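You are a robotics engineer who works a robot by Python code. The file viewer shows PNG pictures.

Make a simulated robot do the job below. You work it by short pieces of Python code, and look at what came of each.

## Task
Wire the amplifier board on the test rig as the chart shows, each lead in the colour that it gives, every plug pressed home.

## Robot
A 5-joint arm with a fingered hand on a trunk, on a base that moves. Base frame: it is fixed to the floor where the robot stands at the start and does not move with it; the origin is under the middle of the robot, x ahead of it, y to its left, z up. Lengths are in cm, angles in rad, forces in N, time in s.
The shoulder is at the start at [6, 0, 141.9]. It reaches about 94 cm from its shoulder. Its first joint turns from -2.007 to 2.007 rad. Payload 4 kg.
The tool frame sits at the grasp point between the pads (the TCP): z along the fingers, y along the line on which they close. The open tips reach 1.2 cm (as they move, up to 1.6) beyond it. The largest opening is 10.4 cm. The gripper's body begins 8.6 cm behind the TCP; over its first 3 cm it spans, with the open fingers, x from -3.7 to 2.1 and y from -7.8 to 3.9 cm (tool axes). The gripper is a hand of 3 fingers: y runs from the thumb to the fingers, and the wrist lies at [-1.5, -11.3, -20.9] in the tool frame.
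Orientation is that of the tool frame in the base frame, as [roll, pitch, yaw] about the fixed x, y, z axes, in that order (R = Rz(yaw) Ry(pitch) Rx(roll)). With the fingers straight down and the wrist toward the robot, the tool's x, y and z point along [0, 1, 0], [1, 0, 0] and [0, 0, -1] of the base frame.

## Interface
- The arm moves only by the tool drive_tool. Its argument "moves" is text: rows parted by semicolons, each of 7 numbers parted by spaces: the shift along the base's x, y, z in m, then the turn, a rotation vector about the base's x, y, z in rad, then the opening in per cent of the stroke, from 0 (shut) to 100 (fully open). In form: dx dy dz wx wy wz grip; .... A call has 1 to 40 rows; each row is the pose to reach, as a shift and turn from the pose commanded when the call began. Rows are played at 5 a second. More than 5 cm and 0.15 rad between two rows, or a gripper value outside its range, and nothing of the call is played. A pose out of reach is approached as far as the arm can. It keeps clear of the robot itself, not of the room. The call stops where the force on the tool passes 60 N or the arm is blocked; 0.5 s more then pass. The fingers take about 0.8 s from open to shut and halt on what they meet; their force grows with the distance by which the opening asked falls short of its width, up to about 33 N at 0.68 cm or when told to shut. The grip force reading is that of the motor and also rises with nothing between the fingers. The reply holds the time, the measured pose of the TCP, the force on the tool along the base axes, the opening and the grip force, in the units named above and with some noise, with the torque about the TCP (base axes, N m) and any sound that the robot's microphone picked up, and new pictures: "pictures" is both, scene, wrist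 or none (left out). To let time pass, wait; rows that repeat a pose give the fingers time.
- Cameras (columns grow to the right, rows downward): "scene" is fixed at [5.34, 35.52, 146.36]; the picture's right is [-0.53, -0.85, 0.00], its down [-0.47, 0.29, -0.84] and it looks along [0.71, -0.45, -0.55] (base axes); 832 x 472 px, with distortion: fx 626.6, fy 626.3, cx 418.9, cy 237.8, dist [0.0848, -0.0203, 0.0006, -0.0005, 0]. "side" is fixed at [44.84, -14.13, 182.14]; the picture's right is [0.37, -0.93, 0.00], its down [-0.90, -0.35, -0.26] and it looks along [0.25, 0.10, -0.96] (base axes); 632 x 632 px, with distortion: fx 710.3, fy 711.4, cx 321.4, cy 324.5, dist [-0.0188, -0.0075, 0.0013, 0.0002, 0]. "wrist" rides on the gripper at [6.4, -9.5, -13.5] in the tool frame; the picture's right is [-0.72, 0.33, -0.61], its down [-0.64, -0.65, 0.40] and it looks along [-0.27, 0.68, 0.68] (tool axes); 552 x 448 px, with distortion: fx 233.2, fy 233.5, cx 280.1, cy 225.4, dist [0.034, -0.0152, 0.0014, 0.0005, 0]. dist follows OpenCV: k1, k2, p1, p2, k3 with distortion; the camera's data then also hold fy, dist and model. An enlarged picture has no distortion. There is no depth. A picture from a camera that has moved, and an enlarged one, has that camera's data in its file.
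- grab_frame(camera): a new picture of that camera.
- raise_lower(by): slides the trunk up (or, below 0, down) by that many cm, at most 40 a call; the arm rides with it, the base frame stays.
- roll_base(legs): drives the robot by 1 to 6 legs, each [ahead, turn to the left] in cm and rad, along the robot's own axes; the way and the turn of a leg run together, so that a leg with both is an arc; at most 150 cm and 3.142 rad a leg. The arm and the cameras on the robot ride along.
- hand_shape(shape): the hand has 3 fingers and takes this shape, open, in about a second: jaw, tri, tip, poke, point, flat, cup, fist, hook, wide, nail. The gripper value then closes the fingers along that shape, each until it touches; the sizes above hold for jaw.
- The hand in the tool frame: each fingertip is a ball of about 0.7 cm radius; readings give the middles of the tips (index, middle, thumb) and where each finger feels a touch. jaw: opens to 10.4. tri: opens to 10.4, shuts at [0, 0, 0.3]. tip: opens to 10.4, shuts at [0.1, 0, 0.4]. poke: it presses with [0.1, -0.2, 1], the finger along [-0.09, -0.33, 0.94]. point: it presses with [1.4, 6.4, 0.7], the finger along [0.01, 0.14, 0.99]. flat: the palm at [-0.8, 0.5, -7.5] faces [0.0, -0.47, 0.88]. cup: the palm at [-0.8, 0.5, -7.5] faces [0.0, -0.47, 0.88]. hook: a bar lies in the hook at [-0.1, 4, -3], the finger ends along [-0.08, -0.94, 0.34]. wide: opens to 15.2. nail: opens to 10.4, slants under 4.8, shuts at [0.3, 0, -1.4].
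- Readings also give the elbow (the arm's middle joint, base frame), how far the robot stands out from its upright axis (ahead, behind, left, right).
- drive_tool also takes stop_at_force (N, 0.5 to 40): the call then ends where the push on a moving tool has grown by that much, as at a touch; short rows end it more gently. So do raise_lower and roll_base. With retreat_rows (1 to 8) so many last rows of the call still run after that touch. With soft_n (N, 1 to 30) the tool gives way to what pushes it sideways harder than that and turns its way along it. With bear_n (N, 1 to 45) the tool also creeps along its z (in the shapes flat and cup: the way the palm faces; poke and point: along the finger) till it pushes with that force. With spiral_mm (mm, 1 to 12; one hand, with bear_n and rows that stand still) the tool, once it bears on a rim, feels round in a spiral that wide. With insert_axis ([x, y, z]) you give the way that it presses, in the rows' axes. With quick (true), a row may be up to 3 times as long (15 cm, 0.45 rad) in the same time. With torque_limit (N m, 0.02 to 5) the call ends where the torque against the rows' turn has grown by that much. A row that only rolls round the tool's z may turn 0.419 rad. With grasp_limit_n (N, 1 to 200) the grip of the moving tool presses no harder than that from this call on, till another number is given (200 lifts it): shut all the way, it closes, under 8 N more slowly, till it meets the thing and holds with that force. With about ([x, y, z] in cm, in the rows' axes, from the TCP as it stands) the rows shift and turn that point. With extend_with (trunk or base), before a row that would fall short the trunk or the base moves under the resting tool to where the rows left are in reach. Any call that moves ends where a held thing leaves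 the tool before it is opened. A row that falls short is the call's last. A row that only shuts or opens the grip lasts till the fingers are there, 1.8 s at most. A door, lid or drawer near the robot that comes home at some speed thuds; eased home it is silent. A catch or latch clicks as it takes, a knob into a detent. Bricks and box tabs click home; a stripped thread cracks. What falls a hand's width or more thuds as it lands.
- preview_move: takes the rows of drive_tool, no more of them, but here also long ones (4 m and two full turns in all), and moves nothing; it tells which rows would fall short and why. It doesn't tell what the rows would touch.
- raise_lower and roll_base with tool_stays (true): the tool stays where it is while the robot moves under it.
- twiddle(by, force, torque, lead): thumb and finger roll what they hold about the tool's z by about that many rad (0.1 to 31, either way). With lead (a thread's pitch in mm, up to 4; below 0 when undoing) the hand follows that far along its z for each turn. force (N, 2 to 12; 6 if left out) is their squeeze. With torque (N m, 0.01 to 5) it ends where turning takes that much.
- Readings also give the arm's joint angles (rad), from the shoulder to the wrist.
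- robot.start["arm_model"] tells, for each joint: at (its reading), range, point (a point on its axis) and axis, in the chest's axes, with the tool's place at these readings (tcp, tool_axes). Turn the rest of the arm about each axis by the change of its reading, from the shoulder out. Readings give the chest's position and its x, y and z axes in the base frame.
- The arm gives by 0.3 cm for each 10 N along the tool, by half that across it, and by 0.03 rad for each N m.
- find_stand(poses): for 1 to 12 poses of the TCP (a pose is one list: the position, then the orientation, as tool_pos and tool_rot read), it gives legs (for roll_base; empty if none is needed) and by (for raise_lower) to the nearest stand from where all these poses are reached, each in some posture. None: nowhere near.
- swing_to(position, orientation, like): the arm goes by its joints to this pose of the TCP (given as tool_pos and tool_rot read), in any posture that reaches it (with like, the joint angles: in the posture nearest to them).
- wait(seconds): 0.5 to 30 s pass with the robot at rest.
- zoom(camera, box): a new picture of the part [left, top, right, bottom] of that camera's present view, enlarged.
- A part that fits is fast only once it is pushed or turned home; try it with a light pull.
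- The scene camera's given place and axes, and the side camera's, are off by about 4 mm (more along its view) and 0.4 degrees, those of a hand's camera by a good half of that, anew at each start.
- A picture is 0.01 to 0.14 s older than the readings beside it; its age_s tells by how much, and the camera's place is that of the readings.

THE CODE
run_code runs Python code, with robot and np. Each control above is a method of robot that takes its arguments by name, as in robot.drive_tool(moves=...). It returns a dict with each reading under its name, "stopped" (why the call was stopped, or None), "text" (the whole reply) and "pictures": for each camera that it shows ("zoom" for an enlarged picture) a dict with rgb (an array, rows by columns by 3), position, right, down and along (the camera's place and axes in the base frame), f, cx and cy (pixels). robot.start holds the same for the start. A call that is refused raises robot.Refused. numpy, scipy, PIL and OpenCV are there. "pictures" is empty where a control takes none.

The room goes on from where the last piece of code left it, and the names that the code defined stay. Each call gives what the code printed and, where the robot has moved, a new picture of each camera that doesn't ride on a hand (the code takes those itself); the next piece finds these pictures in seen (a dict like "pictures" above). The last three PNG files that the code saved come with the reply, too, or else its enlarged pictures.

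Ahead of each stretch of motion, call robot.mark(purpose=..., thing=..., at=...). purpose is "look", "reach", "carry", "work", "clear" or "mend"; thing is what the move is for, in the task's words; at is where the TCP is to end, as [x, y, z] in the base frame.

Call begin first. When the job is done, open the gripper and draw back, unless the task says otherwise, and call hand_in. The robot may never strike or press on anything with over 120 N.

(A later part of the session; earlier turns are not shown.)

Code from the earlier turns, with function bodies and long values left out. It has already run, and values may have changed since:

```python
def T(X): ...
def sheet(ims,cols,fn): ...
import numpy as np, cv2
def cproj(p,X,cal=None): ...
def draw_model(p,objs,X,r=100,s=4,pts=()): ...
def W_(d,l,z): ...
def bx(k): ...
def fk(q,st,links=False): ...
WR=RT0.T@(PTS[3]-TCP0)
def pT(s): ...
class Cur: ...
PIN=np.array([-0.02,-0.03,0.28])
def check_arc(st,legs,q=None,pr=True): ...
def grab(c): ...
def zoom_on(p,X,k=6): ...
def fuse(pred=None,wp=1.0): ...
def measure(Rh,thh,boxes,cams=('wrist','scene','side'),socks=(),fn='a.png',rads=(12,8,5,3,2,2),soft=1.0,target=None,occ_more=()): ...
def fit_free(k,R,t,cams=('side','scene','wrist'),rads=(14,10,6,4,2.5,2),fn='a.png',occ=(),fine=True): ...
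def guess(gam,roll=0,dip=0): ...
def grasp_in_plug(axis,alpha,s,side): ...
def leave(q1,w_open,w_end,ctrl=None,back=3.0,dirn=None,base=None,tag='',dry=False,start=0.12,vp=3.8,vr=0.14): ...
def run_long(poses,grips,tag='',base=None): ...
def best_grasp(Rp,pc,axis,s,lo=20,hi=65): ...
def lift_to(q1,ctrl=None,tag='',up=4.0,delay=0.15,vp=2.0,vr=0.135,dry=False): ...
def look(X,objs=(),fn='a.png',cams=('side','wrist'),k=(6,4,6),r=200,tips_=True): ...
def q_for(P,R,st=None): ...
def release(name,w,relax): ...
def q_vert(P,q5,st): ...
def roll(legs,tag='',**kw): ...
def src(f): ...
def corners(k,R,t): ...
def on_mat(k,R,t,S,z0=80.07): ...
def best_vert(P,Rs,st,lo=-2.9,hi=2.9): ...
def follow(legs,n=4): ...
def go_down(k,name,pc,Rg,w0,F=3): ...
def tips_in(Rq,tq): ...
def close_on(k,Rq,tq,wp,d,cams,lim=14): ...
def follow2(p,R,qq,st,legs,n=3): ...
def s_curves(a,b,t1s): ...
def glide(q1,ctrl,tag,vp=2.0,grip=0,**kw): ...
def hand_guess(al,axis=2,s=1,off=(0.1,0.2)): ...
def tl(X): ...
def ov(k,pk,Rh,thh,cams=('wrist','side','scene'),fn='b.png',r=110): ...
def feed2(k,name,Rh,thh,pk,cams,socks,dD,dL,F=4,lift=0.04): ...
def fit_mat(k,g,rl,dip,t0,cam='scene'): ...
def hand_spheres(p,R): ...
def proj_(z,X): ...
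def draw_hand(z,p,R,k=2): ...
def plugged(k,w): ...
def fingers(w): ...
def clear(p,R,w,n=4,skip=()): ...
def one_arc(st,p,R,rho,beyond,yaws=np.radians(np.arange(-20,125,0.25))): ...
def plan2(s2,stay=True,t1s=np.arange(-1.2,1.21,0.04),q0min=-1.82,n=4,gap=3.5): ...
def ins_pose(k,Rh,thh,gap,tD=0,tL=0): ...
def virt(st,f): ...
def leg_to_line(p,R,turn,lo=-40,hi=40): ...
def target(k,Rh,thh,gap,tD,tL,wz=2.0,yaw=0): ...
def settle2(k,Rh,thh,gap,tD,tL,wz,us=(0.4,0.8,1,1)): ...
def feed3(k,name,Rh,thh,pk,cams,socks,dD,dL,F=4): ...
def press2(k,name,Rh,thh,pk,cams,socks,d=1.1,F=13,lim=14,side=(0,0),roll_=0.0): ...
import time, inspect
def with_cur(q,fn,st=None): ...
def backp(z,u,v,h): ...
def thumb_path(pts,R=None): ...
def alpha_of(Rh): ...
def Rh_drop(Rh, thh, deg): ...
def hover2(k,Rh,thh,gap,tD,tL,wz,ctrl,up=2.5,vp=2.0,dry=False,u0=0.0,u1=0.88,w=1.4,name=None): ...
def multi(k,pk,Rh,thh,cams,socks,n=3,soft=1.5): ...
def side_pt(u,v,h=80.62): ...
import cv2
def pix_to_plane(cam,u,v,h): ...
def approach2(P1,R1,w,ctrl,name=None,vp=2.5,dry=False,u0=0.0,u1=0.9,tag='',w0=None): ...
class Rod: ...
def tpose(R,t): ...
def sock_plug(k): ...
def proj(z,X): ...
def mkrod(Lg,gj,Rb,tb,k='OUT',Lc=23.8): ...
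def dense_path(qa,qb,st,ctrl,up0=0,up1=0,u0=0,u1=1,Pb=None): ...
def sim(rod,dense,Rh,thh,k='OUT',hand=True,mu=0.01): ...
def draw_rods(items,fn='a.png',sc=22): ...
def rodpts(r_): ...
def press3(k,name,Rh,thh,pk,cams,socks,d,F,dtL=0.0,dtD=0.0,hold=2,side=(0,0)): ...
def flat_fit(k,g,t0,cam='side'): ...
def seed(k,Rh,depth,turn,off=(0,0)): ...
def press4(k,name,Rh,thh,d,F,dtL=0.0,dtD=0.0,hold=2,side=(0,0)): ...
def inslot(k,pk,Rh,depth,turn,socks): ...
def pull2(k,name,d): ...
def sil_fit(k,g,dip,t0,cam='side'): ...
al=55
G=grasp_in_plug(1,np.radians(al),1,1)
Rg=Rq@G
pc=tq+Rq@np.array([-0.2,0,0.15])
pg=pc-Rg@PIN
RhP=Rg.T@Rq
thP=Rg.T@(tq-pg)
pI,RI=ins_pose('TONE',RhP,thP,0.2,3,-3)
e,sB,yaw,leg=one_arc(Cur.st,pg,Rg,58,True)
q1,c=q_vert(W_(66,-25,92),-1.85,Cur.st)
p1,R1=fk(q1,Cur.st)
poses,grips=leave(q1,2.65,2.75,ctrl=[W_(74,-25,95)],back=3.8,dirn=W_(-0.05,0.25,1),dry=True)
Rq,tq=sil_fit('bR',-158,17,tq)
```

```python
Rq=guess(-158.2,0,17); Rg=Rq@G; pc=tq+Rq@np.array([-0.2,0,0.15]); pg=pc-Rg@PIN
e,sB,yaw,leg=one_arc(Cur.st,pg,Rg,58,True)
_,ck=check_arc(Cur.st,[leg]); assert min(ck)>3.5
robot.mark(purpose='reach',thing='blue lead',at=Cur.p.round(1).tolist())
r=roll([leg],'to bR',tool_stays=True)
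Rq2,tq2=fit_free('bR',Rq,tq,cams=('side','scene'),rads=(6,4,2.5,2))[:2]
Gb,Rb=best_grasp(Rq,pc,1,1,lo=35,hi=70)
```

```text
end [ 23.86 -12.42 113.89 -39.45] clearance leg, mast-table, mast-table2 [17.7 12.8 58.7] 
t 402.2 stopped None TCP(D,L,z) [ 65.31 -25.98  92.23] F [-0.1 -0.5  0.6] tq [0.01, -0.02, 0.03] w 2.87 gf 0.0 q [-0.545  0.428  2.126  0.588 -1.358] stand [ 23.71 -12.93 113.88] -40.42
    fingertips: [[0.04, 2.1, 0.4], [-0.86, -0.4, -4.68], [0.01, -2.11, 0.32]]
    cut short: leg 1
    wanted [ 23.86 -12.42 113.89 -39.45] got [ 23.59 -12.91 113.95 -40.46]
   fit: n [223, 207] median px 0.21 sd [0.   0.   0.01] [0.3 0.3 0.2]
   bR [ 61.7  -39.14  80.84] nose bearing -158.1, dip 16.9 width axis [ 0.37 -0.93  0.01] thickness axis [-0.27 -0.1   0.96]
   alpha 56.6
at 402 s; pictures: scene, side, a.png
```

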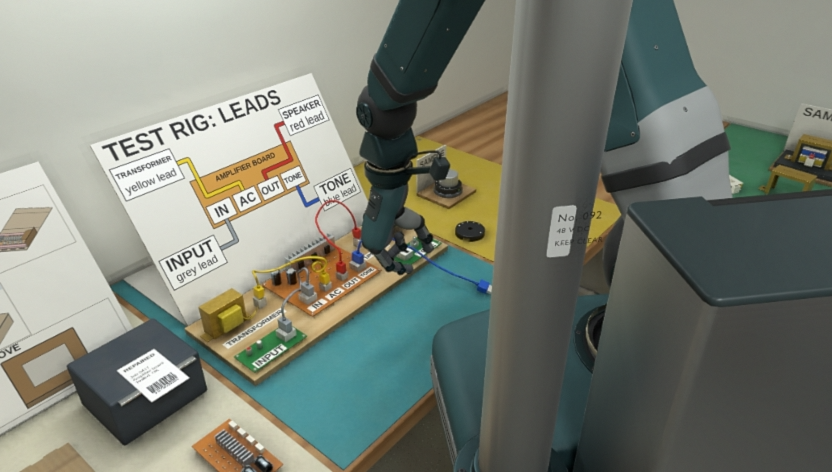

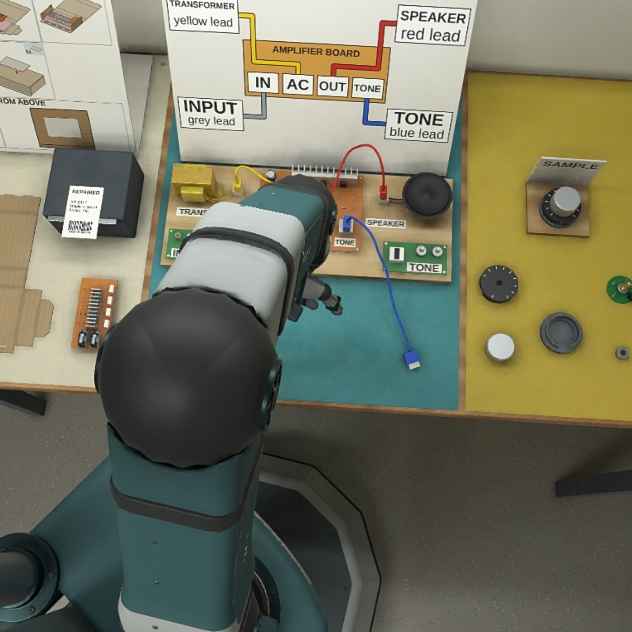

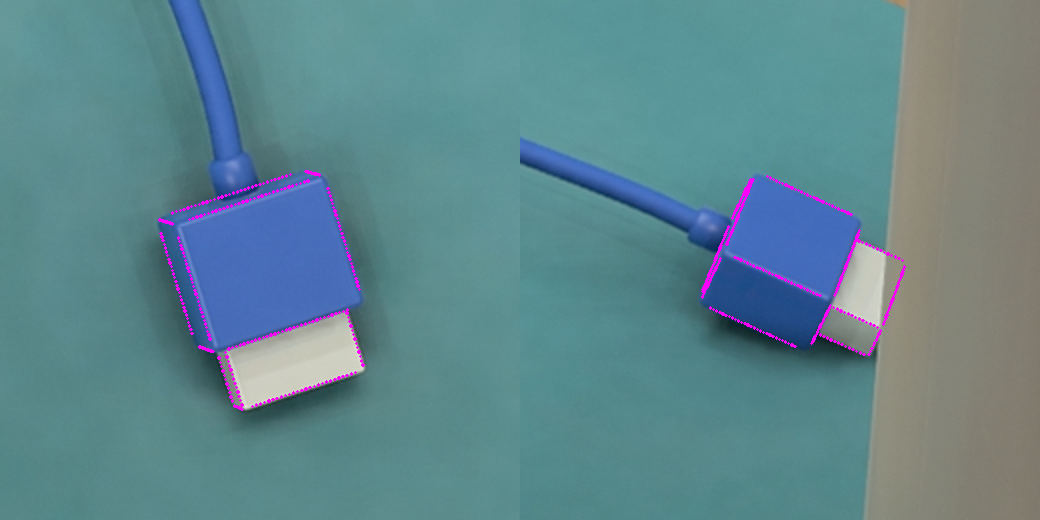

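```python
Rq,tq=Rq2,tq2
pc=tq+Rq@np.array([-0.25,0,0.15])
Gb,Rg=best_grasp(Rq,pc,1,1,lo=35,hi=70)
P1=pc+W_(0.15,0.05,1.8)
ctrl=[W_(62.5,-33,91.5),P1+W_(0.3,0.2,4.5)]
ps=approach2(P1,Rg,2.75,ctrl,dry=True)
r=approach2(P1,Rg,2.75,ctrl,name='blue lead',tag='to bR')
print(tips_in(Rq,tq))
zs=look(tq+np.array([0,0,1.2]),[(bx('bR'),Rq,tq)],'a.png',cams=('side','scene','wrist'),k=(6,4,6),r=200)
```

```text
alpha 56.2
14 [-0.22  1.18  1.27  1.59 -2.19] left [-0.1  0.   0.1]
[ 65.  -26.3  92.3] wrist [ 68. -24. 116.] cam [ 59. -23. 109.] mat 10.1@z0 rig 11.9@z0
[ 64.1 -29.1  91.8] wrist [ 69. -27. 115.] cam [ 60. -27. 109.] mat 9.6@z0 rig 12.1@z-3
[ 63.4 -31.8  90.9] wrist [ 73. -31. 113.] cam [ 62. -31. 109.] mat 8.9@z0 rig 11.9@z-3
[ 63.  -33.9  89.8] wrist [ 76. -35. 110.] cam [ 65. -36. 107.] mat 8.1@z0 rig 11.8@z-3
[ 62.7 -35.9  88.4] wrist [ 78. -38. 106.] cam [ 67. -41. 105.] mat 7.0@z0 rig 11.4@z-8
[ 62.3 -38.3  85.5] wrist [ 80. -43. 101.] cam [ 69. -45. 100.] mat 4.5@z0 pots 8.3@z-12
[ 62.2 -38.9  83.3] wrist [ 80. -44.  99.] cam [ 69. -46.  98.] mat 2.4@z0 pots 6.3@z-12
[ 62.2 -38.9  83.1] wrist [ 80. -44.  98.] cam [ 69. -46.  98.] mat 2.1@z0 pots 6.1@z-12
t 405.2 stopped None TCP(D,L,z) [ 62.29 -38.97  83.08] F [-0.1 -1.3  0.3] tq [-0.02, -0.04, 0.04] w 2.87 gf 0.1 q [-0.22   1.183  1.264  1.59  -2.192] stand [ 23.64 -12.8  113.92] -40.49
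    fingertips: [[0.04, 2.1, 0.4], [-0.86, -0.4, -4.68], [0.01, -2.11, 0.32]]
    joints allow a turn about the tool's z of: [0.0, 0.0]
    off aim [ 0.07 -0.04  0.02] [-0.01  0.07 -0.11]
[array([-0.85, -2.04,  1.81]), array([-0.93,  2.17,  1.83])]
at 405 s; pictures: scene, side, a.png
```

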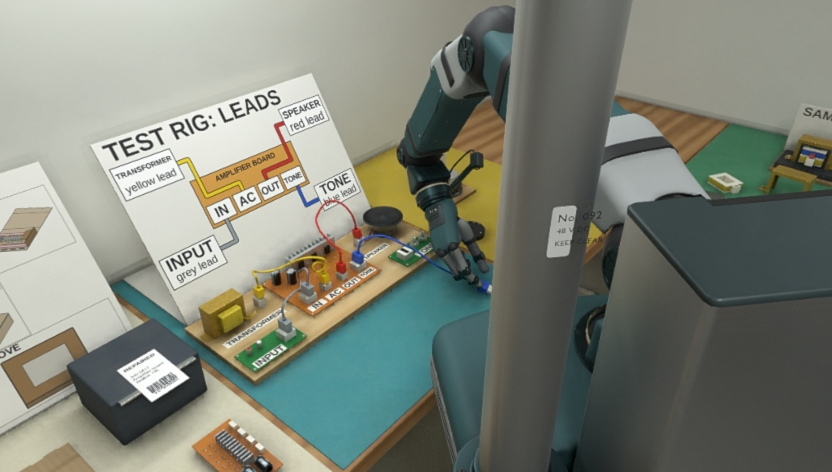

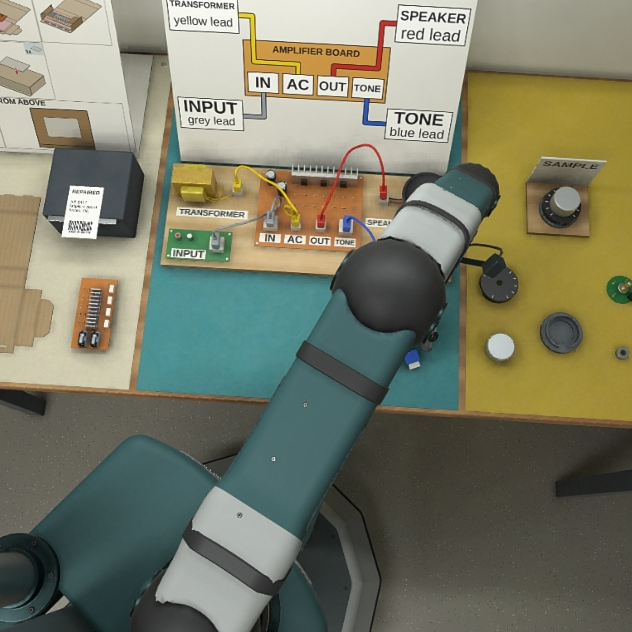

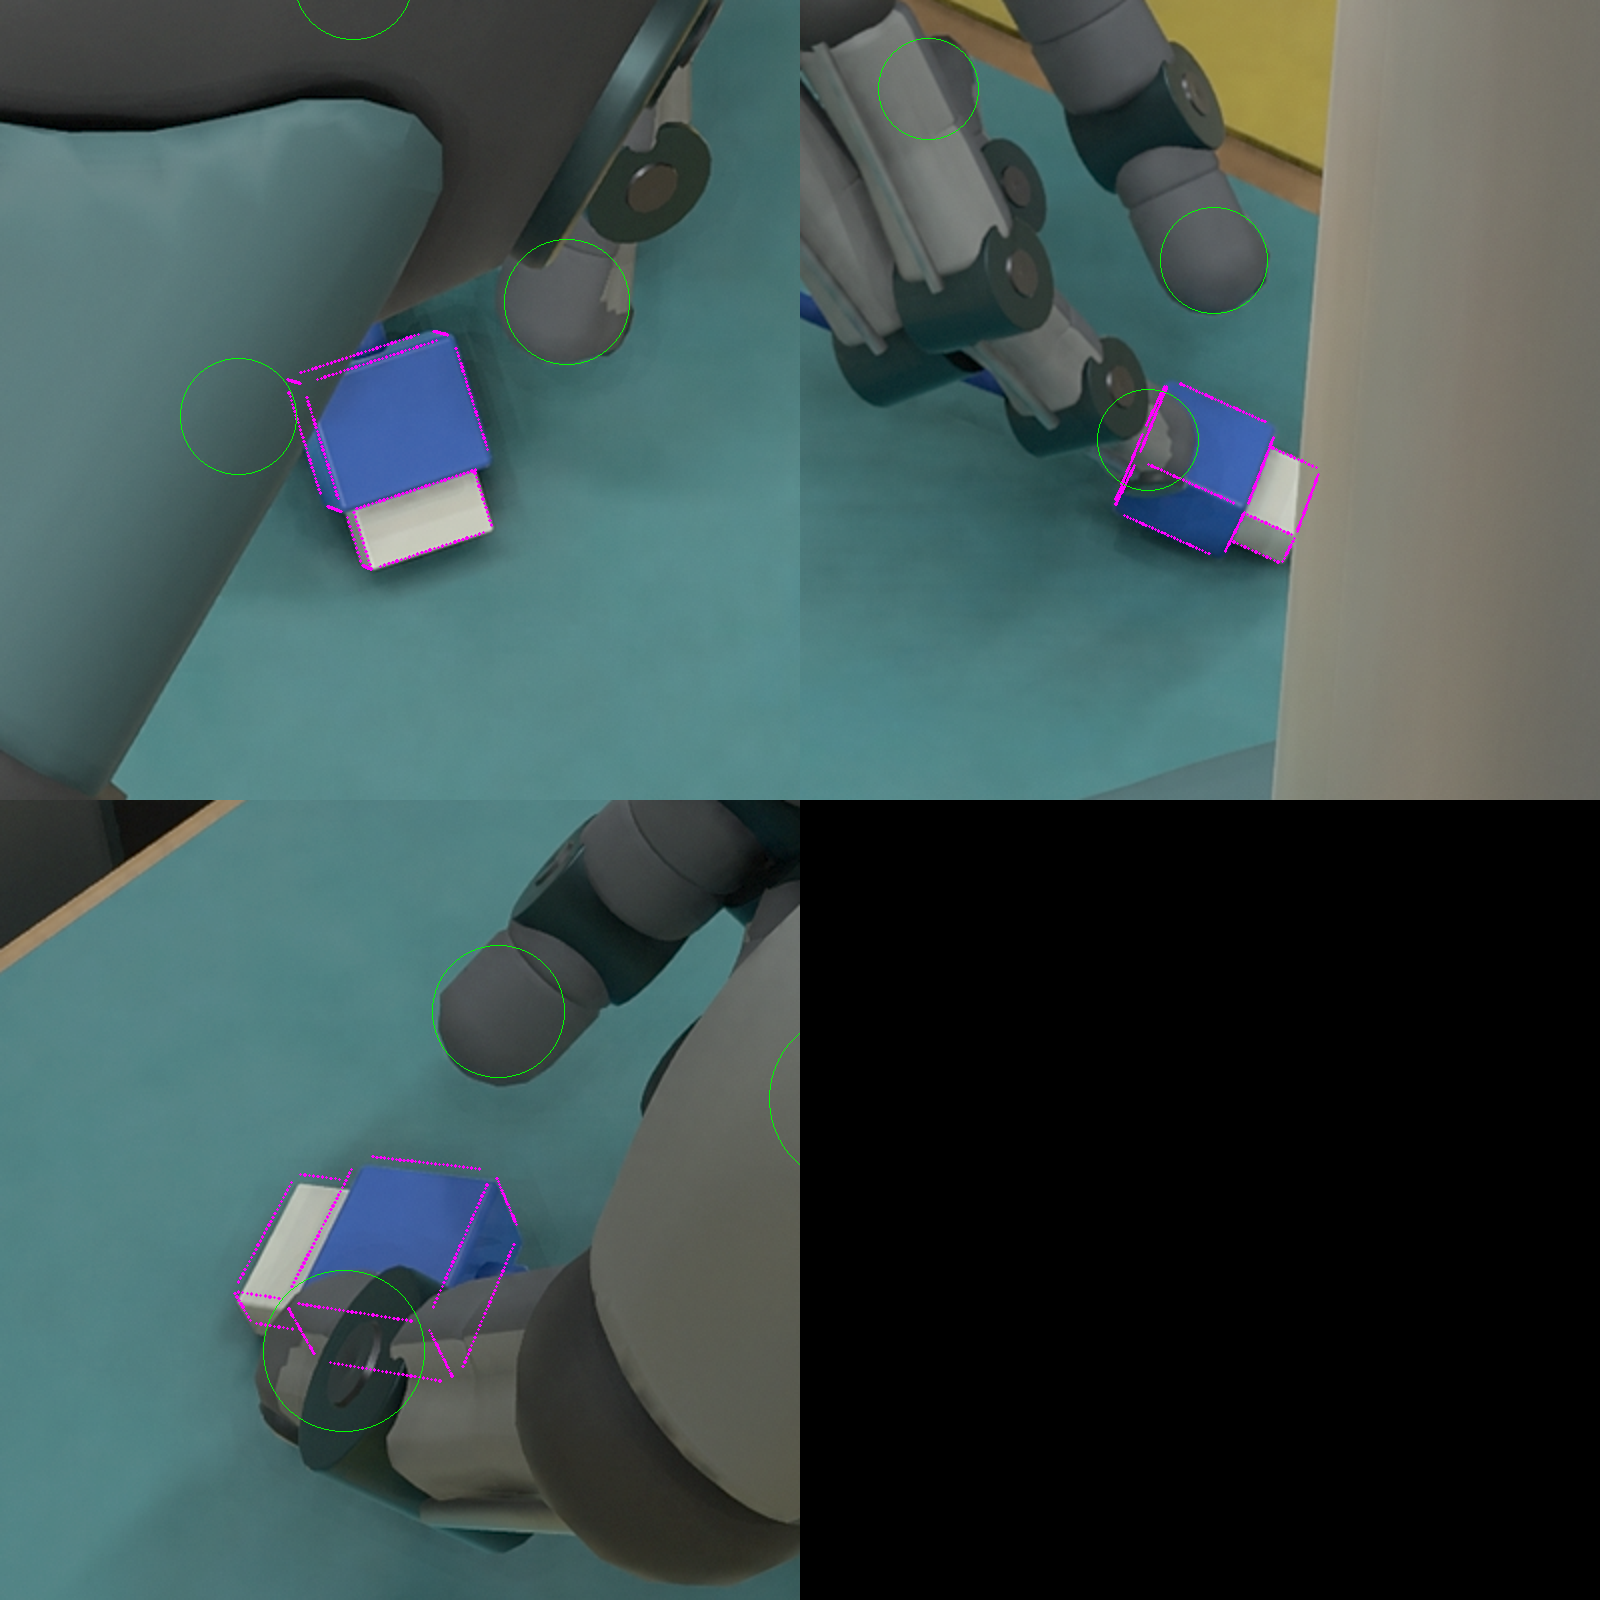

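```python
r=go_down('bR','blue lead',pc+Rq@np.array([-0.05,0.05,0])+W_(0,0,-0.14),Rg,2.75,F=2.5)
ti=tips_in(Rq,tq); print(ti)
ok=abs(ti[0][2])<0.35 and abs(ti[1][2])<0.35 and -0.5<(ti[0][0]+ti[1][0])/2<0.0 and abs(ti[0][1]+ti[1][1])<0.4
if ok:
    Rh,thh=close_on('bR',Rq,tq,1.97,W_(0.02,0.01,-0.1),('scene','wrist'),lim=14)
    print('alpha',alpha_of(Rh),Rh.round(2))
else:
    zs=look(tq+np.array([0,0,0.3]),[(bx('bR'),Rq,tq)],'a.png',cams=('scene','wrist'),k=(6,4,6),r=200)
```

```text
t 406.6 stopped None TCP(D,L,z) [ 62.15 -38.84  81.25] F [0.6 0.2 0. ] tq [-0.02, -0.04, 0.0] w 2.89 gf 0.0 q [-0.22   1.225  1.243  1.569 -2.192] stand [ 23.7  -12.67 114.  ] -40.61
    fingertips: [[0.04, 2.1, 0.4], [-0.86, -0.4, -4.68], [0.01, -2.11, 0.32]]
    touch: [-, -, [-0.58, -2.28, 1.11]]
    joints allow a turn about the tool's z of: [0.0, 0.0]
    off aim [0.01 0.04 0.06] [-0.09  0.06 -0.1 ]
[array([-0.17, -2.12,  0.05]), array([-0.25,  2.09,  0.07])]
t 408.4 stopped None TCP(D,L,z) [ 62.3  -39.    81.27] F [ 0.1 -1.4  1.7] tq [-0.03, -0.01, 0.02] w 1.92 gf 13.4 q [-0.22   1.229  1.236  1.573 -2.192] stand [ 23.77 -12.78 114.06] -40.61
    mean force: [0.2, 0.59, 1.73]
    fingertips: [[0.04, 1.5, 0.29], [-0.9, -0.25, -5.95], [-0.01, -1.54, 0.21]]
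    touch: [[0.02, 0.92, 0.3], -, [0.03, -1.13, 0.24]]
    joints allow a turn about the tool's z of: [0.0, 0.0]
   fit n [('scene', 152), ('wrist', 128)] [] px 0.2 tool moved [-0.14 -0.05 -0.03] in hand [ 0.03 -0.02  0.56] turned [-0.9  3.2  0.7] pinch in plug [-0.25 -0.06  0.18]
alpha 53.1 [[ 0.6   0.01  0.8 ]
 [ 0.02 -1.   -0.  ]
 [ 0.8   0.01 -0.6 ]]
at 408 s; pictures: scene, side, a.png
```

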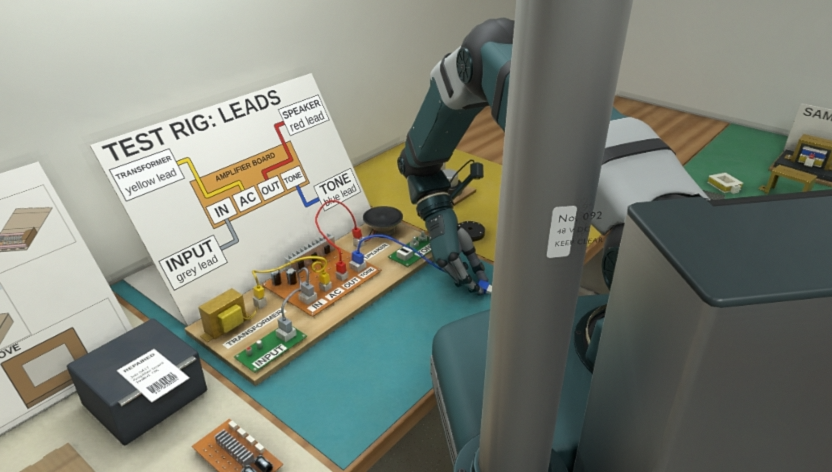

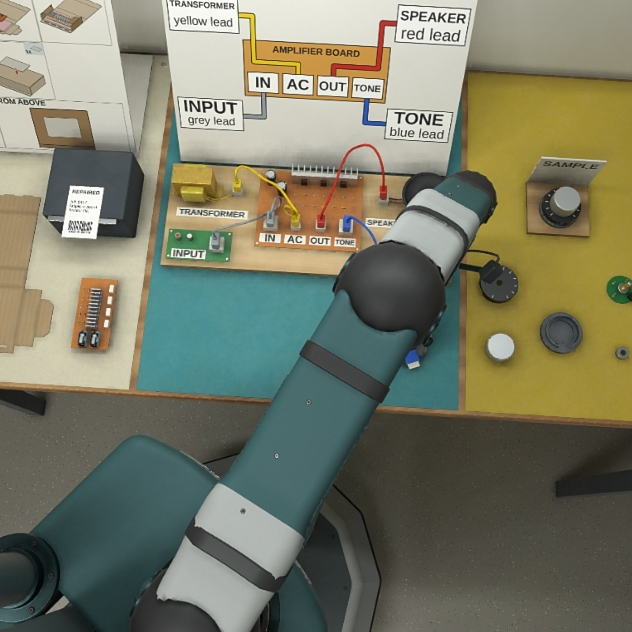

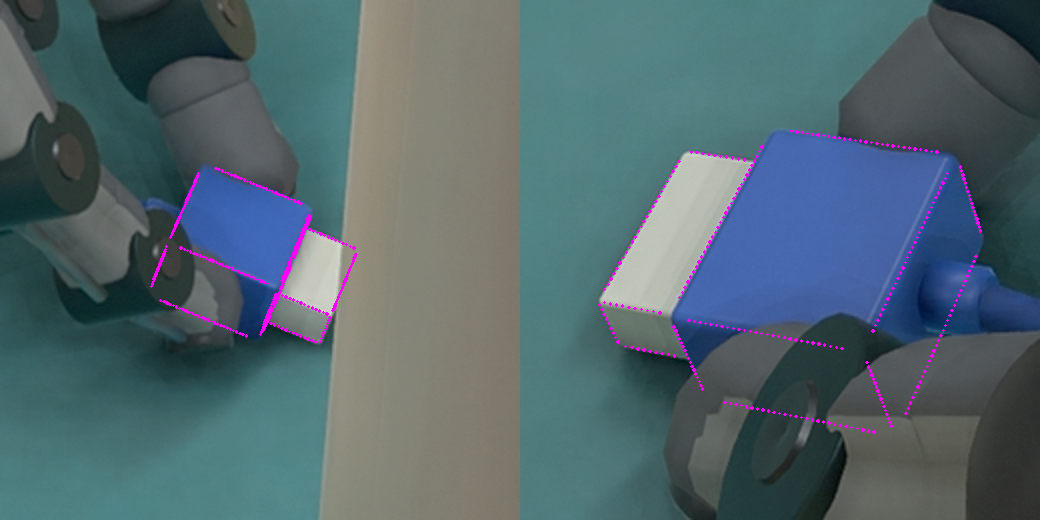

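```python
pI,RI=ins_pose('TONE',Rh,thh,0.2,3,-2)
e,s3,yaw,leg3=one_arc(Cur.st,pI,RI,57.5,False); print(pT(s3),leg3)
qv,c=q_vert(W_(66,-32,89),-1.4,Cur.st); pv,Rv=fk(qv,Cur.st)
F=follow2(pv,Rv,qv,Cur.st,[leg3],4); qv2=F[-1,:5]; print(qv.round(2),F.round(2))
qI=q_for(pI,RI,s3); print(qI.round(2))
d1=dense_path(Cur.q,qv,Cur.st,[],up0=4,u0=0.1)
d2=dense_path(qv2,qI,s3,[W_(72,-36,91)],up1=5,u1=0.88)
Rb_,tb_=tpose(Cur.R@Rh,Cur.p+Cur.R@thh)
items=[];t0_=time.time()
for gj in (1,4,20):
    r_=mkrod(6.5,gj,Rb_,tb_,k='TONEa',Lc=24.3)
    sim(r_,d1,Rh,thh,k='TONEa'); A=rodpts(r_); sim(r_,d2[:35],Rh,thh,k='TONEa'); B=rodpts(r_); sim(r_,d2[35:],Rh,thh,k='TONEa'); C=rodpts(r_)
    sim(r_,[(pI-np.array([0,0,0.9]),RI)],Rh,thh,k='TONEa',hand=False)
    items.append(('gj %g twist %d'%(gj,np.degrees(r_.Th)),[(A,(0,200,0)),(B,(230,180,0)),(C,(255,120,255)),(rodpts(r_),(0,0,220))]))
draw_rods(items); print(time.time()-t0_)
```

```text
[  23.14   12.43  113.96 -137.47] (np.float64(-28.48950894512346), np.float64(-1.690990948240541))
[-0.41  0.55  2.04  0.55 -1.4 ] [[-0.79  0.69  1.76  0.69 -1.44  0.  ]
 [-1.13  0.83  1.48  0.83 -1.52  0.  ]
 [-1.45  0.95  1.25  0.94 -1.63  0.  ]
 [-1.76  1.02  1.11  1.01 -1.74  0.  ]]
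[-1.77  1.05  1.38 -0.14 -0.83]
20.20278286933899
at 408 s; pictures: a.png
```

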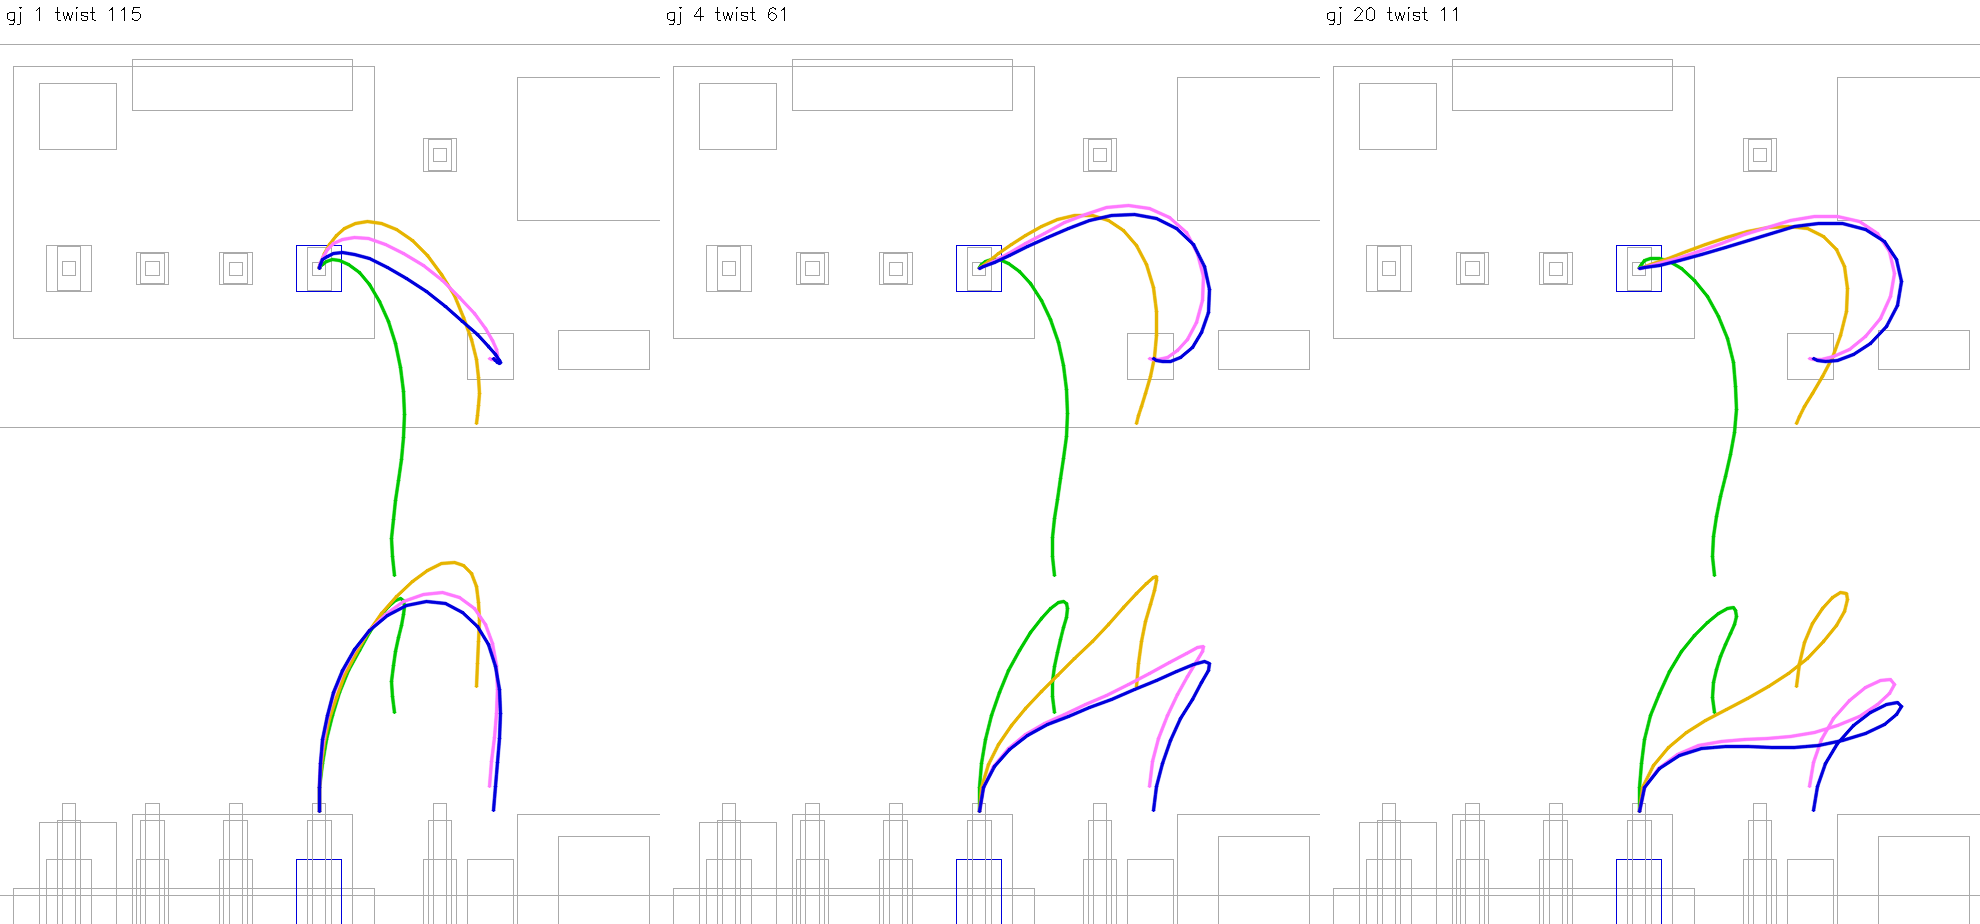

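```python
ps=lift_to(qv,up=4.0,delay=0.1,vp=2.0,dry=True)
print([clear(p,R,2.0,1) for p,R in ps[2::3]])
robot.mark(purpose='carry',thing='blue lead',at=ps[-1][0].round(1).tolist())
r=lift_to(qv,up=4.0,delay=0.1,vp=2.0,tag='lift bR')
fuse()
Rh,thh=measure(Rh,thh,bx('bR'),('wrist','scene','side'),soft=2)
print('alpha',alpha_of(Rh),Rh.round(2))
pI,RI=ins_pose('TONE',Rh,thh,0.2,3,-2)
for rho in (57,58,59):
    e,s3,yaw,leg3=one_arc(Cur.st,pI,RI,rho,False); print(pT(s3),np.round(leg3,2),q_for(pI,RI,s3).round(2),follow2(Cur.p,Cur.R,Cur.q,Cur.st,[leg3],4)[-1].round(2))
```

```text
14 rows; camera lowest 95.9 wrist farthest D 79.8
[[62.0, -39.0, 81.0], [63.0, -38.0, 84.0], [64.0, -36.0, 86.0], [65.0, -34.0, 88.0], [66.0, -32.0, 89.0]]
['mat 1.9@z0', 'mat 4.2@z0', 'mat 5.3@z0', 'mat 6.8@z0']
   14 rows; camera lowest 95.9 wrist farthest D 79.8
t 411.5 stopped None TCP(D,L,z) [ 66.04 -31.87  89.1 ] F [0.8 0.2 0.1] tq [-0.04, 0.02, 0.0] w 1.85 gf 13.7 q [-0.407  0.55   2.039  0.552 -1.4  ] stand [ 23.65 -12.78 113.88] -40.65
    fingertips: [[0.09, 1.41, 0.37], [-0.9, -0.25, -5.95], [0.07, -1.55, 0.19]]
    touch: [[0.14, 0.98, 0.23], -, [0.15, -1.0, 0.22]]
    joints allow a turn about the tool's z of: [0.0, -0.524]
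    off aim [ 0.01 -0.   -0.07] [ 0.03 -0.05 -0.04]
   fit n [('wrist', 116), ('scene', 156), ('side', 100)] [] px 0.28 tool moved [-0.13 -0.01 -0.  ] in hand [ 0.05 -0.03  0.61] turned [ 0.8 -1.9  0. ] pinch in plug [-0.25 -0.02  0.22]
alpha 55.0 [[ 0.57  0.01  0.82]
 [ 0.01 -1.    0.01]
 [ 0.82  0.   -0.57]]
[  21.3    10.3   113.89 -128.29] [-25.61  -1.53] [-1.65  1.03  1.4  -0.14 -0.78] [-1.64  1.    1.16  0.98 -1.7   0.  ]
[  19.98   11.21  113.89 -122.54] [-26.44  -1.43] [-1.55  1.05  1.35 -0.11 -0.78] [-1.54  1.03  1.1   1.01 -1.7   0.  ]
[  18.68   12.04  113.89 -117.29] [-27.28  -1.34] [-1.45  1.08  1.3  -0.09 -0.78] [-1.45  1.06  1.03  1.05 -1.7   0.  ]
at 412 s; pictures: scene, side, a.png
```

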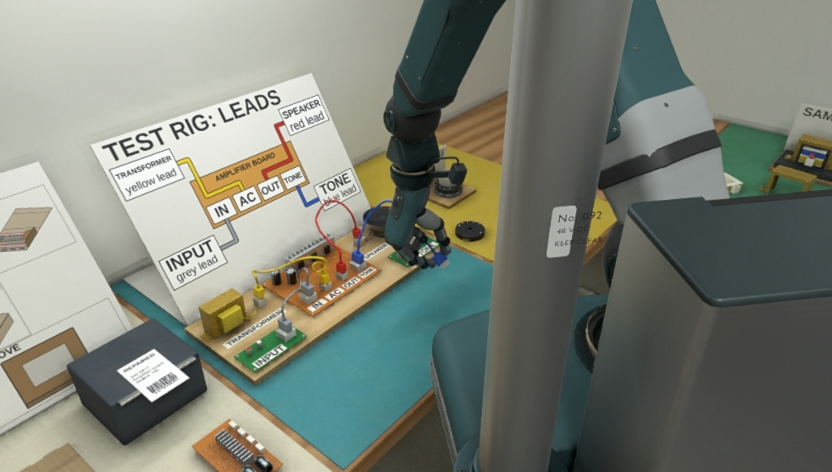

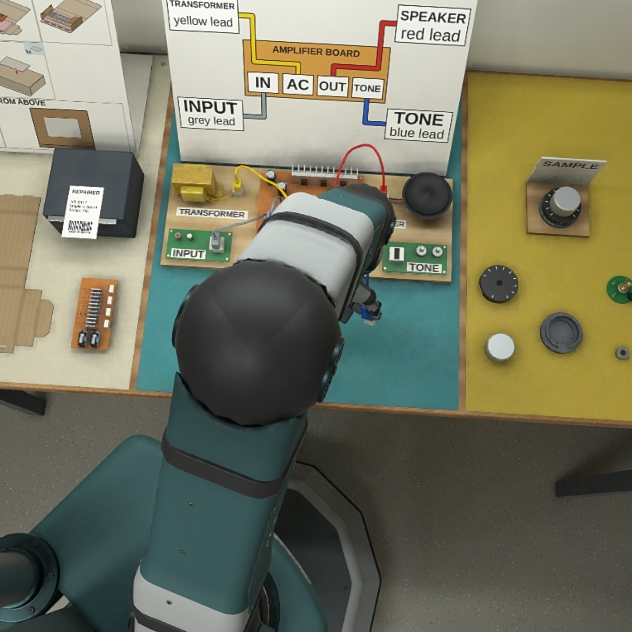

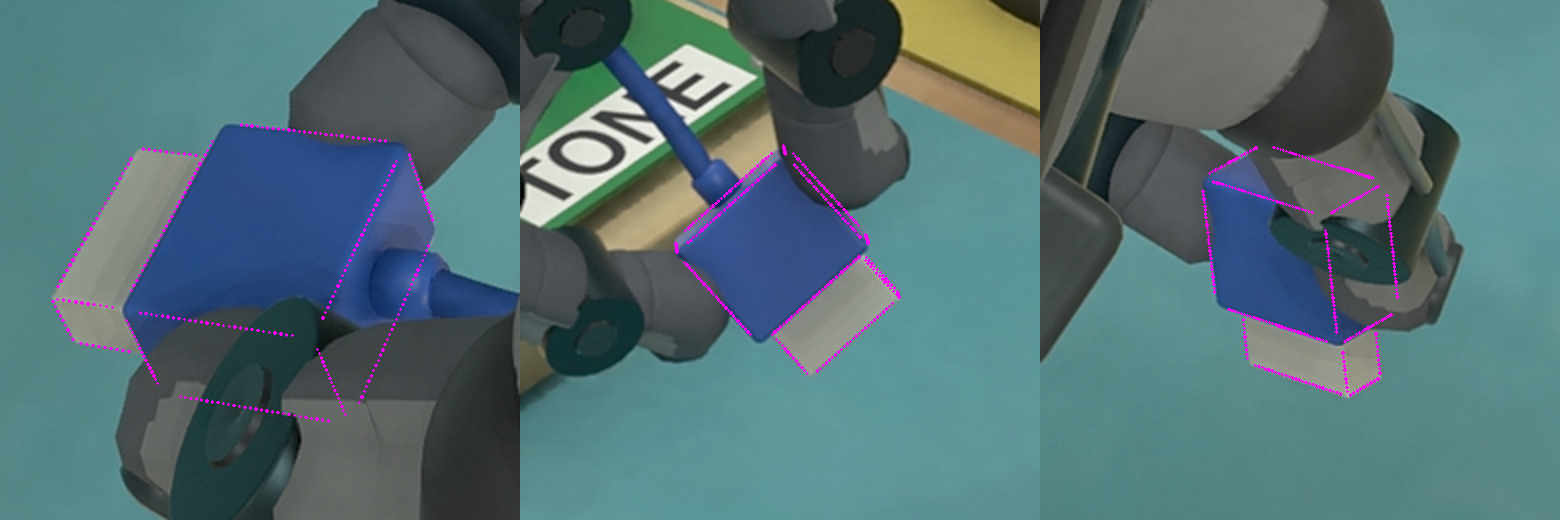

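```python
pI,RI=ins_pose('TONE',Rh,thh,0.2,3,-2.3)
e,s3,yaw,leg3=one_arc(Cur.st,pI,RI,57,False)
_,ck=check_arc(Cur.st,[leg3]); assert min(ck)>3.5
robot.mark(purpose='carry',thing='blue lead',at=Cur.p.round(1).tolist())
r=roll([leg3],'to TONE',tool_stays=True)
Rh,thh=measure(Rh,thh,bx('bR'),('wrist','side'),soft=2,fn=None)
print('alpha',alpha_of(Rh))
for wz in (2,1):
    print(wz,target('TONE',Rh,thh,0.2,2.5,-2,wz)[2:])
ps=hover2('TONE',Rh,thh,0.7,2.5,-2,1.0,[W_(71,-35.5,90.5)],up=4,dry=True,w=2.0)
```

```text
end [  21.02   10.27  113.89 -126.9 ] clearance leg, mast-table, mast-table2 [22.6 12.1 60.4] 
t 423.9 stopped None TCP(D,L,z) [ 66.88 -30.6   89.13] F [-0.5 -0.6 -0.2] tq [-0.02, -0.04, -0.01] w 1.85 gf 13.5 q [-1.62   0.997  1.162  0.981 -1.7  ] stand [ 20.85  10.29 113.95] -125.39
    fingertips: [[0.09, 1.41, 0.37], [-0.9, -0.25, -5.95], [0.07, -1.55, 0.19]]
    touch: [[0.1, 0.97, 0.28], -, [0.18, -1.03, 0.2]]
    cut short: leg 1
    wanted [  21.02   10.27  113.89 -126.9 ] got [  20.74   10.3   113.95 -125.31]
   fit n [('wrist', 115), ('side', 97)] [] px 0.16 tool moved [-0.04  0.01 -0.01] in hand [ 0.02 -0.02  0.61] turned [ 0.2  0.  -1. ] pinch in plug [-0.23 -0.01  0.24]
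alpha 55.0
2 (array([-1.597,  1.039,  1.4  , -0.164, -0.763]), array([ 3.2, -2.5,  0.2]))
1 (array([-1.597,  1.039,  1.401, -0.164, -0.771]), array([ 2.9, -2.3,  0.5]))
15 turn [ 2.9 -2.3  0.5] [-1.6   1.03  1.41 -0.16 -0.77]
[ 67.  -30.7  89.2] tip [ 65.6 -31.4  87.7] nose [-0.73 -0.21 -0.65] mat 7.3@z0 rig 8.5@z0
[ 67.7 -31.4  89.4] tip [ 66.3 -32.1  87.8] nose [-0.72 -0.19 -0.66] mat 7.5@z0 rig 8.2@z0
[ 68.6 -32.2  89.6] tip [ 67.3 -32.8  88. ] nose [-0.69 -0.16 -0.7 ] mat 7.7@z0 rig 7.7@z0
[ 69.4 -32.9  89.8] tip [ 68.2 -33.4  88.1] nose [-0.65 -0.12 -0.75] rig 7.4@z0 sTONE 7.9@z0
[ 70.2 -33.4  89.8] tip [ 69.1 -33.9  88. ] nose [-0.59 -0.09 -0.8 ] rig 7.2@z0 sTONE 7.2@z0
[ 70.9 -33.9  89.8] tip [ 69.9 -34.3  88. ] nose [-0.52 -0.05 -0.85] sTONE 6.6@z0 rig 7.0@z0
[ 71.6 -34.3  89.8] tip [ 70.8 -34.7  87.9] nose [-0.45 -0.03 -0.89] sTONE 6.1@z0 rig 7.0@z0
[ 72.4 -34.6  89.7] tip [ 71.7 -35.   87.7] nose [-0.36 -0.   -0.93] sTONE 5.8@z0 pots 6.8@z0
[ 73.2 -35.   89.6] tip [ 72.6 -35.3  87.5] nose [-0.26  0.02 -0.97] sTONE 5.5@z0 pots 6.3@z0
[ 74.  -35.3  89.3] tip [ 73.7 -35.6  87.2] nose [-0.15  0.03 -0.99] sTONE 5.2@z0 pots 5.7@z0
[ 75.1 -35.7  88.8] tip [ 75.  -35.9  86.6] nose [-0.04  0.04 -1.  ] sTONE 4.8@z0 pots 5.1@z0
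[ 76.3 -36.   87.5] tip [ 76.4 -36.2  85.3] nose [ 0.04  0.05 -1.  ] sTONE 3.7@z0 pots 4.0@z0
[ 76.7 -36.   86.5] tip [ 76.7 -36.3  84.3] nose [ 0.04  0.05 -1.  ] sTONE 2.6@z0 pots 3.3@z0
[ 76.7 -36.1  85.9] tip [ 76.8 -36.3  83.8] nose [ 0.04  0.05 -1.  ] sTONE 2.1@z0 pots 3.0@z0
[ 76.7 -36.1  85.8] tip [ 76.8 -36.3  83.6] nose [ 0.04  0.05 -1.  ] sTONE 1.9@z0 pots 2.9@z0
at 424 s; pictures: scene, side, 1895_zoom.png, 1896_zoom.png
```

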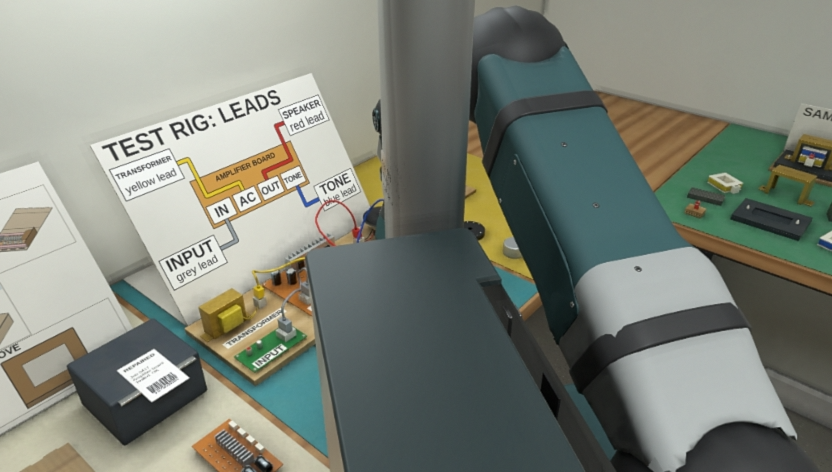

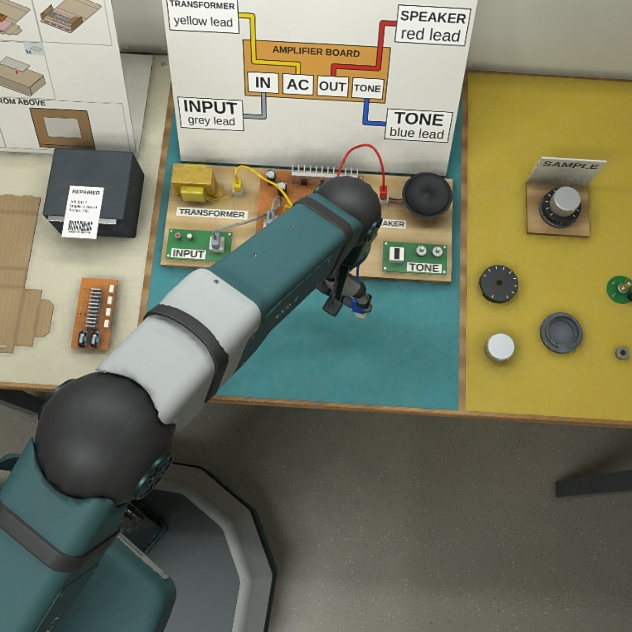

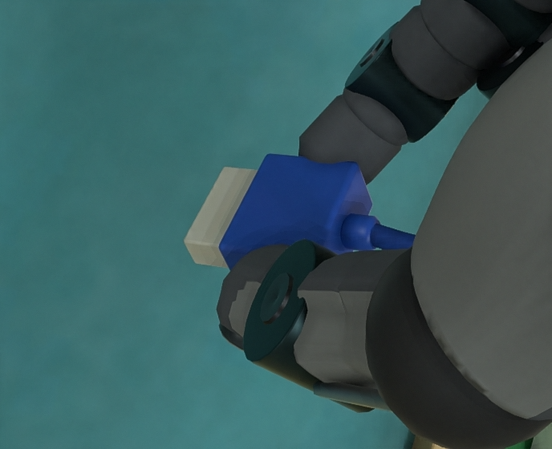

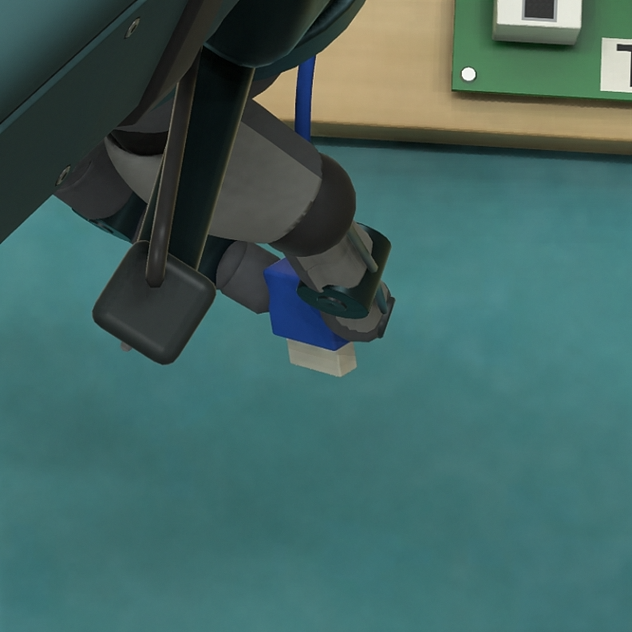

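```python
r=hover2('TONE',Rh,thh,0.65,2.5,-2,1.0,[W_(71,-35.5,90.5)],up=4,name='blue lead')
fuse()
Rh,thh=measure(Rh,thh,bx('bR'),('wrist','side'),socks=('TONE',),soft=2,target='TONE',fn=None)
Rh,thh=multi('TONE','bR',Rh,thh,('wrist','side'),('TONE',),2,soft=2)
for wz in (2,1):
    print(wz,target('TONE',Rh,thh,0.2,2.5,-2,wz)[2:])
ov('TONE','bR',Rh,thh,cams=('wrist','side'),r=140)
```

```text
t 427.1 stopped None TCP(D,L,z) [ 76.87 -36.13  85.66] F [-1.4  0.6  0.4] tq [0.01, 0.03, -0.01] w 1.85 gf 14.4 q [-1.597  1.031  1.4   -0.155 -0.768] stand [ 20.72  10.23 113.86] -125.24
    fingertips: [[0.09, 1.41, 0.37], [-0.9, -0.25, -5.95], [0.01, -1.51, 0.21]]
    touch: [[0.1, 0.99, 0.33], -, [-0.04, -1.04, 0.17]]
    joints allow a turn about the tool's z of: [0.0, 0.0]
    off aim [ 0.11 -0.06 -0.04] [ 0.08 -0.03 -0.03]
   fit n [('wrist', 120), ('side', 53)] ['TONE'] px 0.31 tool moved [-0.05  0.1  -0.  ] in hand [ 0.03 -0.05  0.57] turned [1.  0.5 0.1] pinch in plug [-0.21 -0.05  0.18]
   tip minus socket (D,L,z) [0.06 0.07 0.62] turn off (about D,L,z) deg [ 3.6 -1.5 -0.1]
tip minus socket (D,L,z) [0.05 0.09 0.62] turn off (about D,L,z) deg [ 4.  -1.4 -0.1] alpha 54.1
tip minus socket (D,L,z) [0.05 0.09 0.62] turn off (about D,L,z) deg [ 4.  -1.4 -0.1] alpha 54.1
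2 (array([-1.596,  1.038,  1.415, -0.199, -0.776]), array([ 3. , -2.3,  0.2]))
1 (array([-1.597,  1.038,  1.415, -0.199, -0.781]), array([ 2.8, -2.2,  0.4]))
at 427 s; pictures: scene, side, b.png
```

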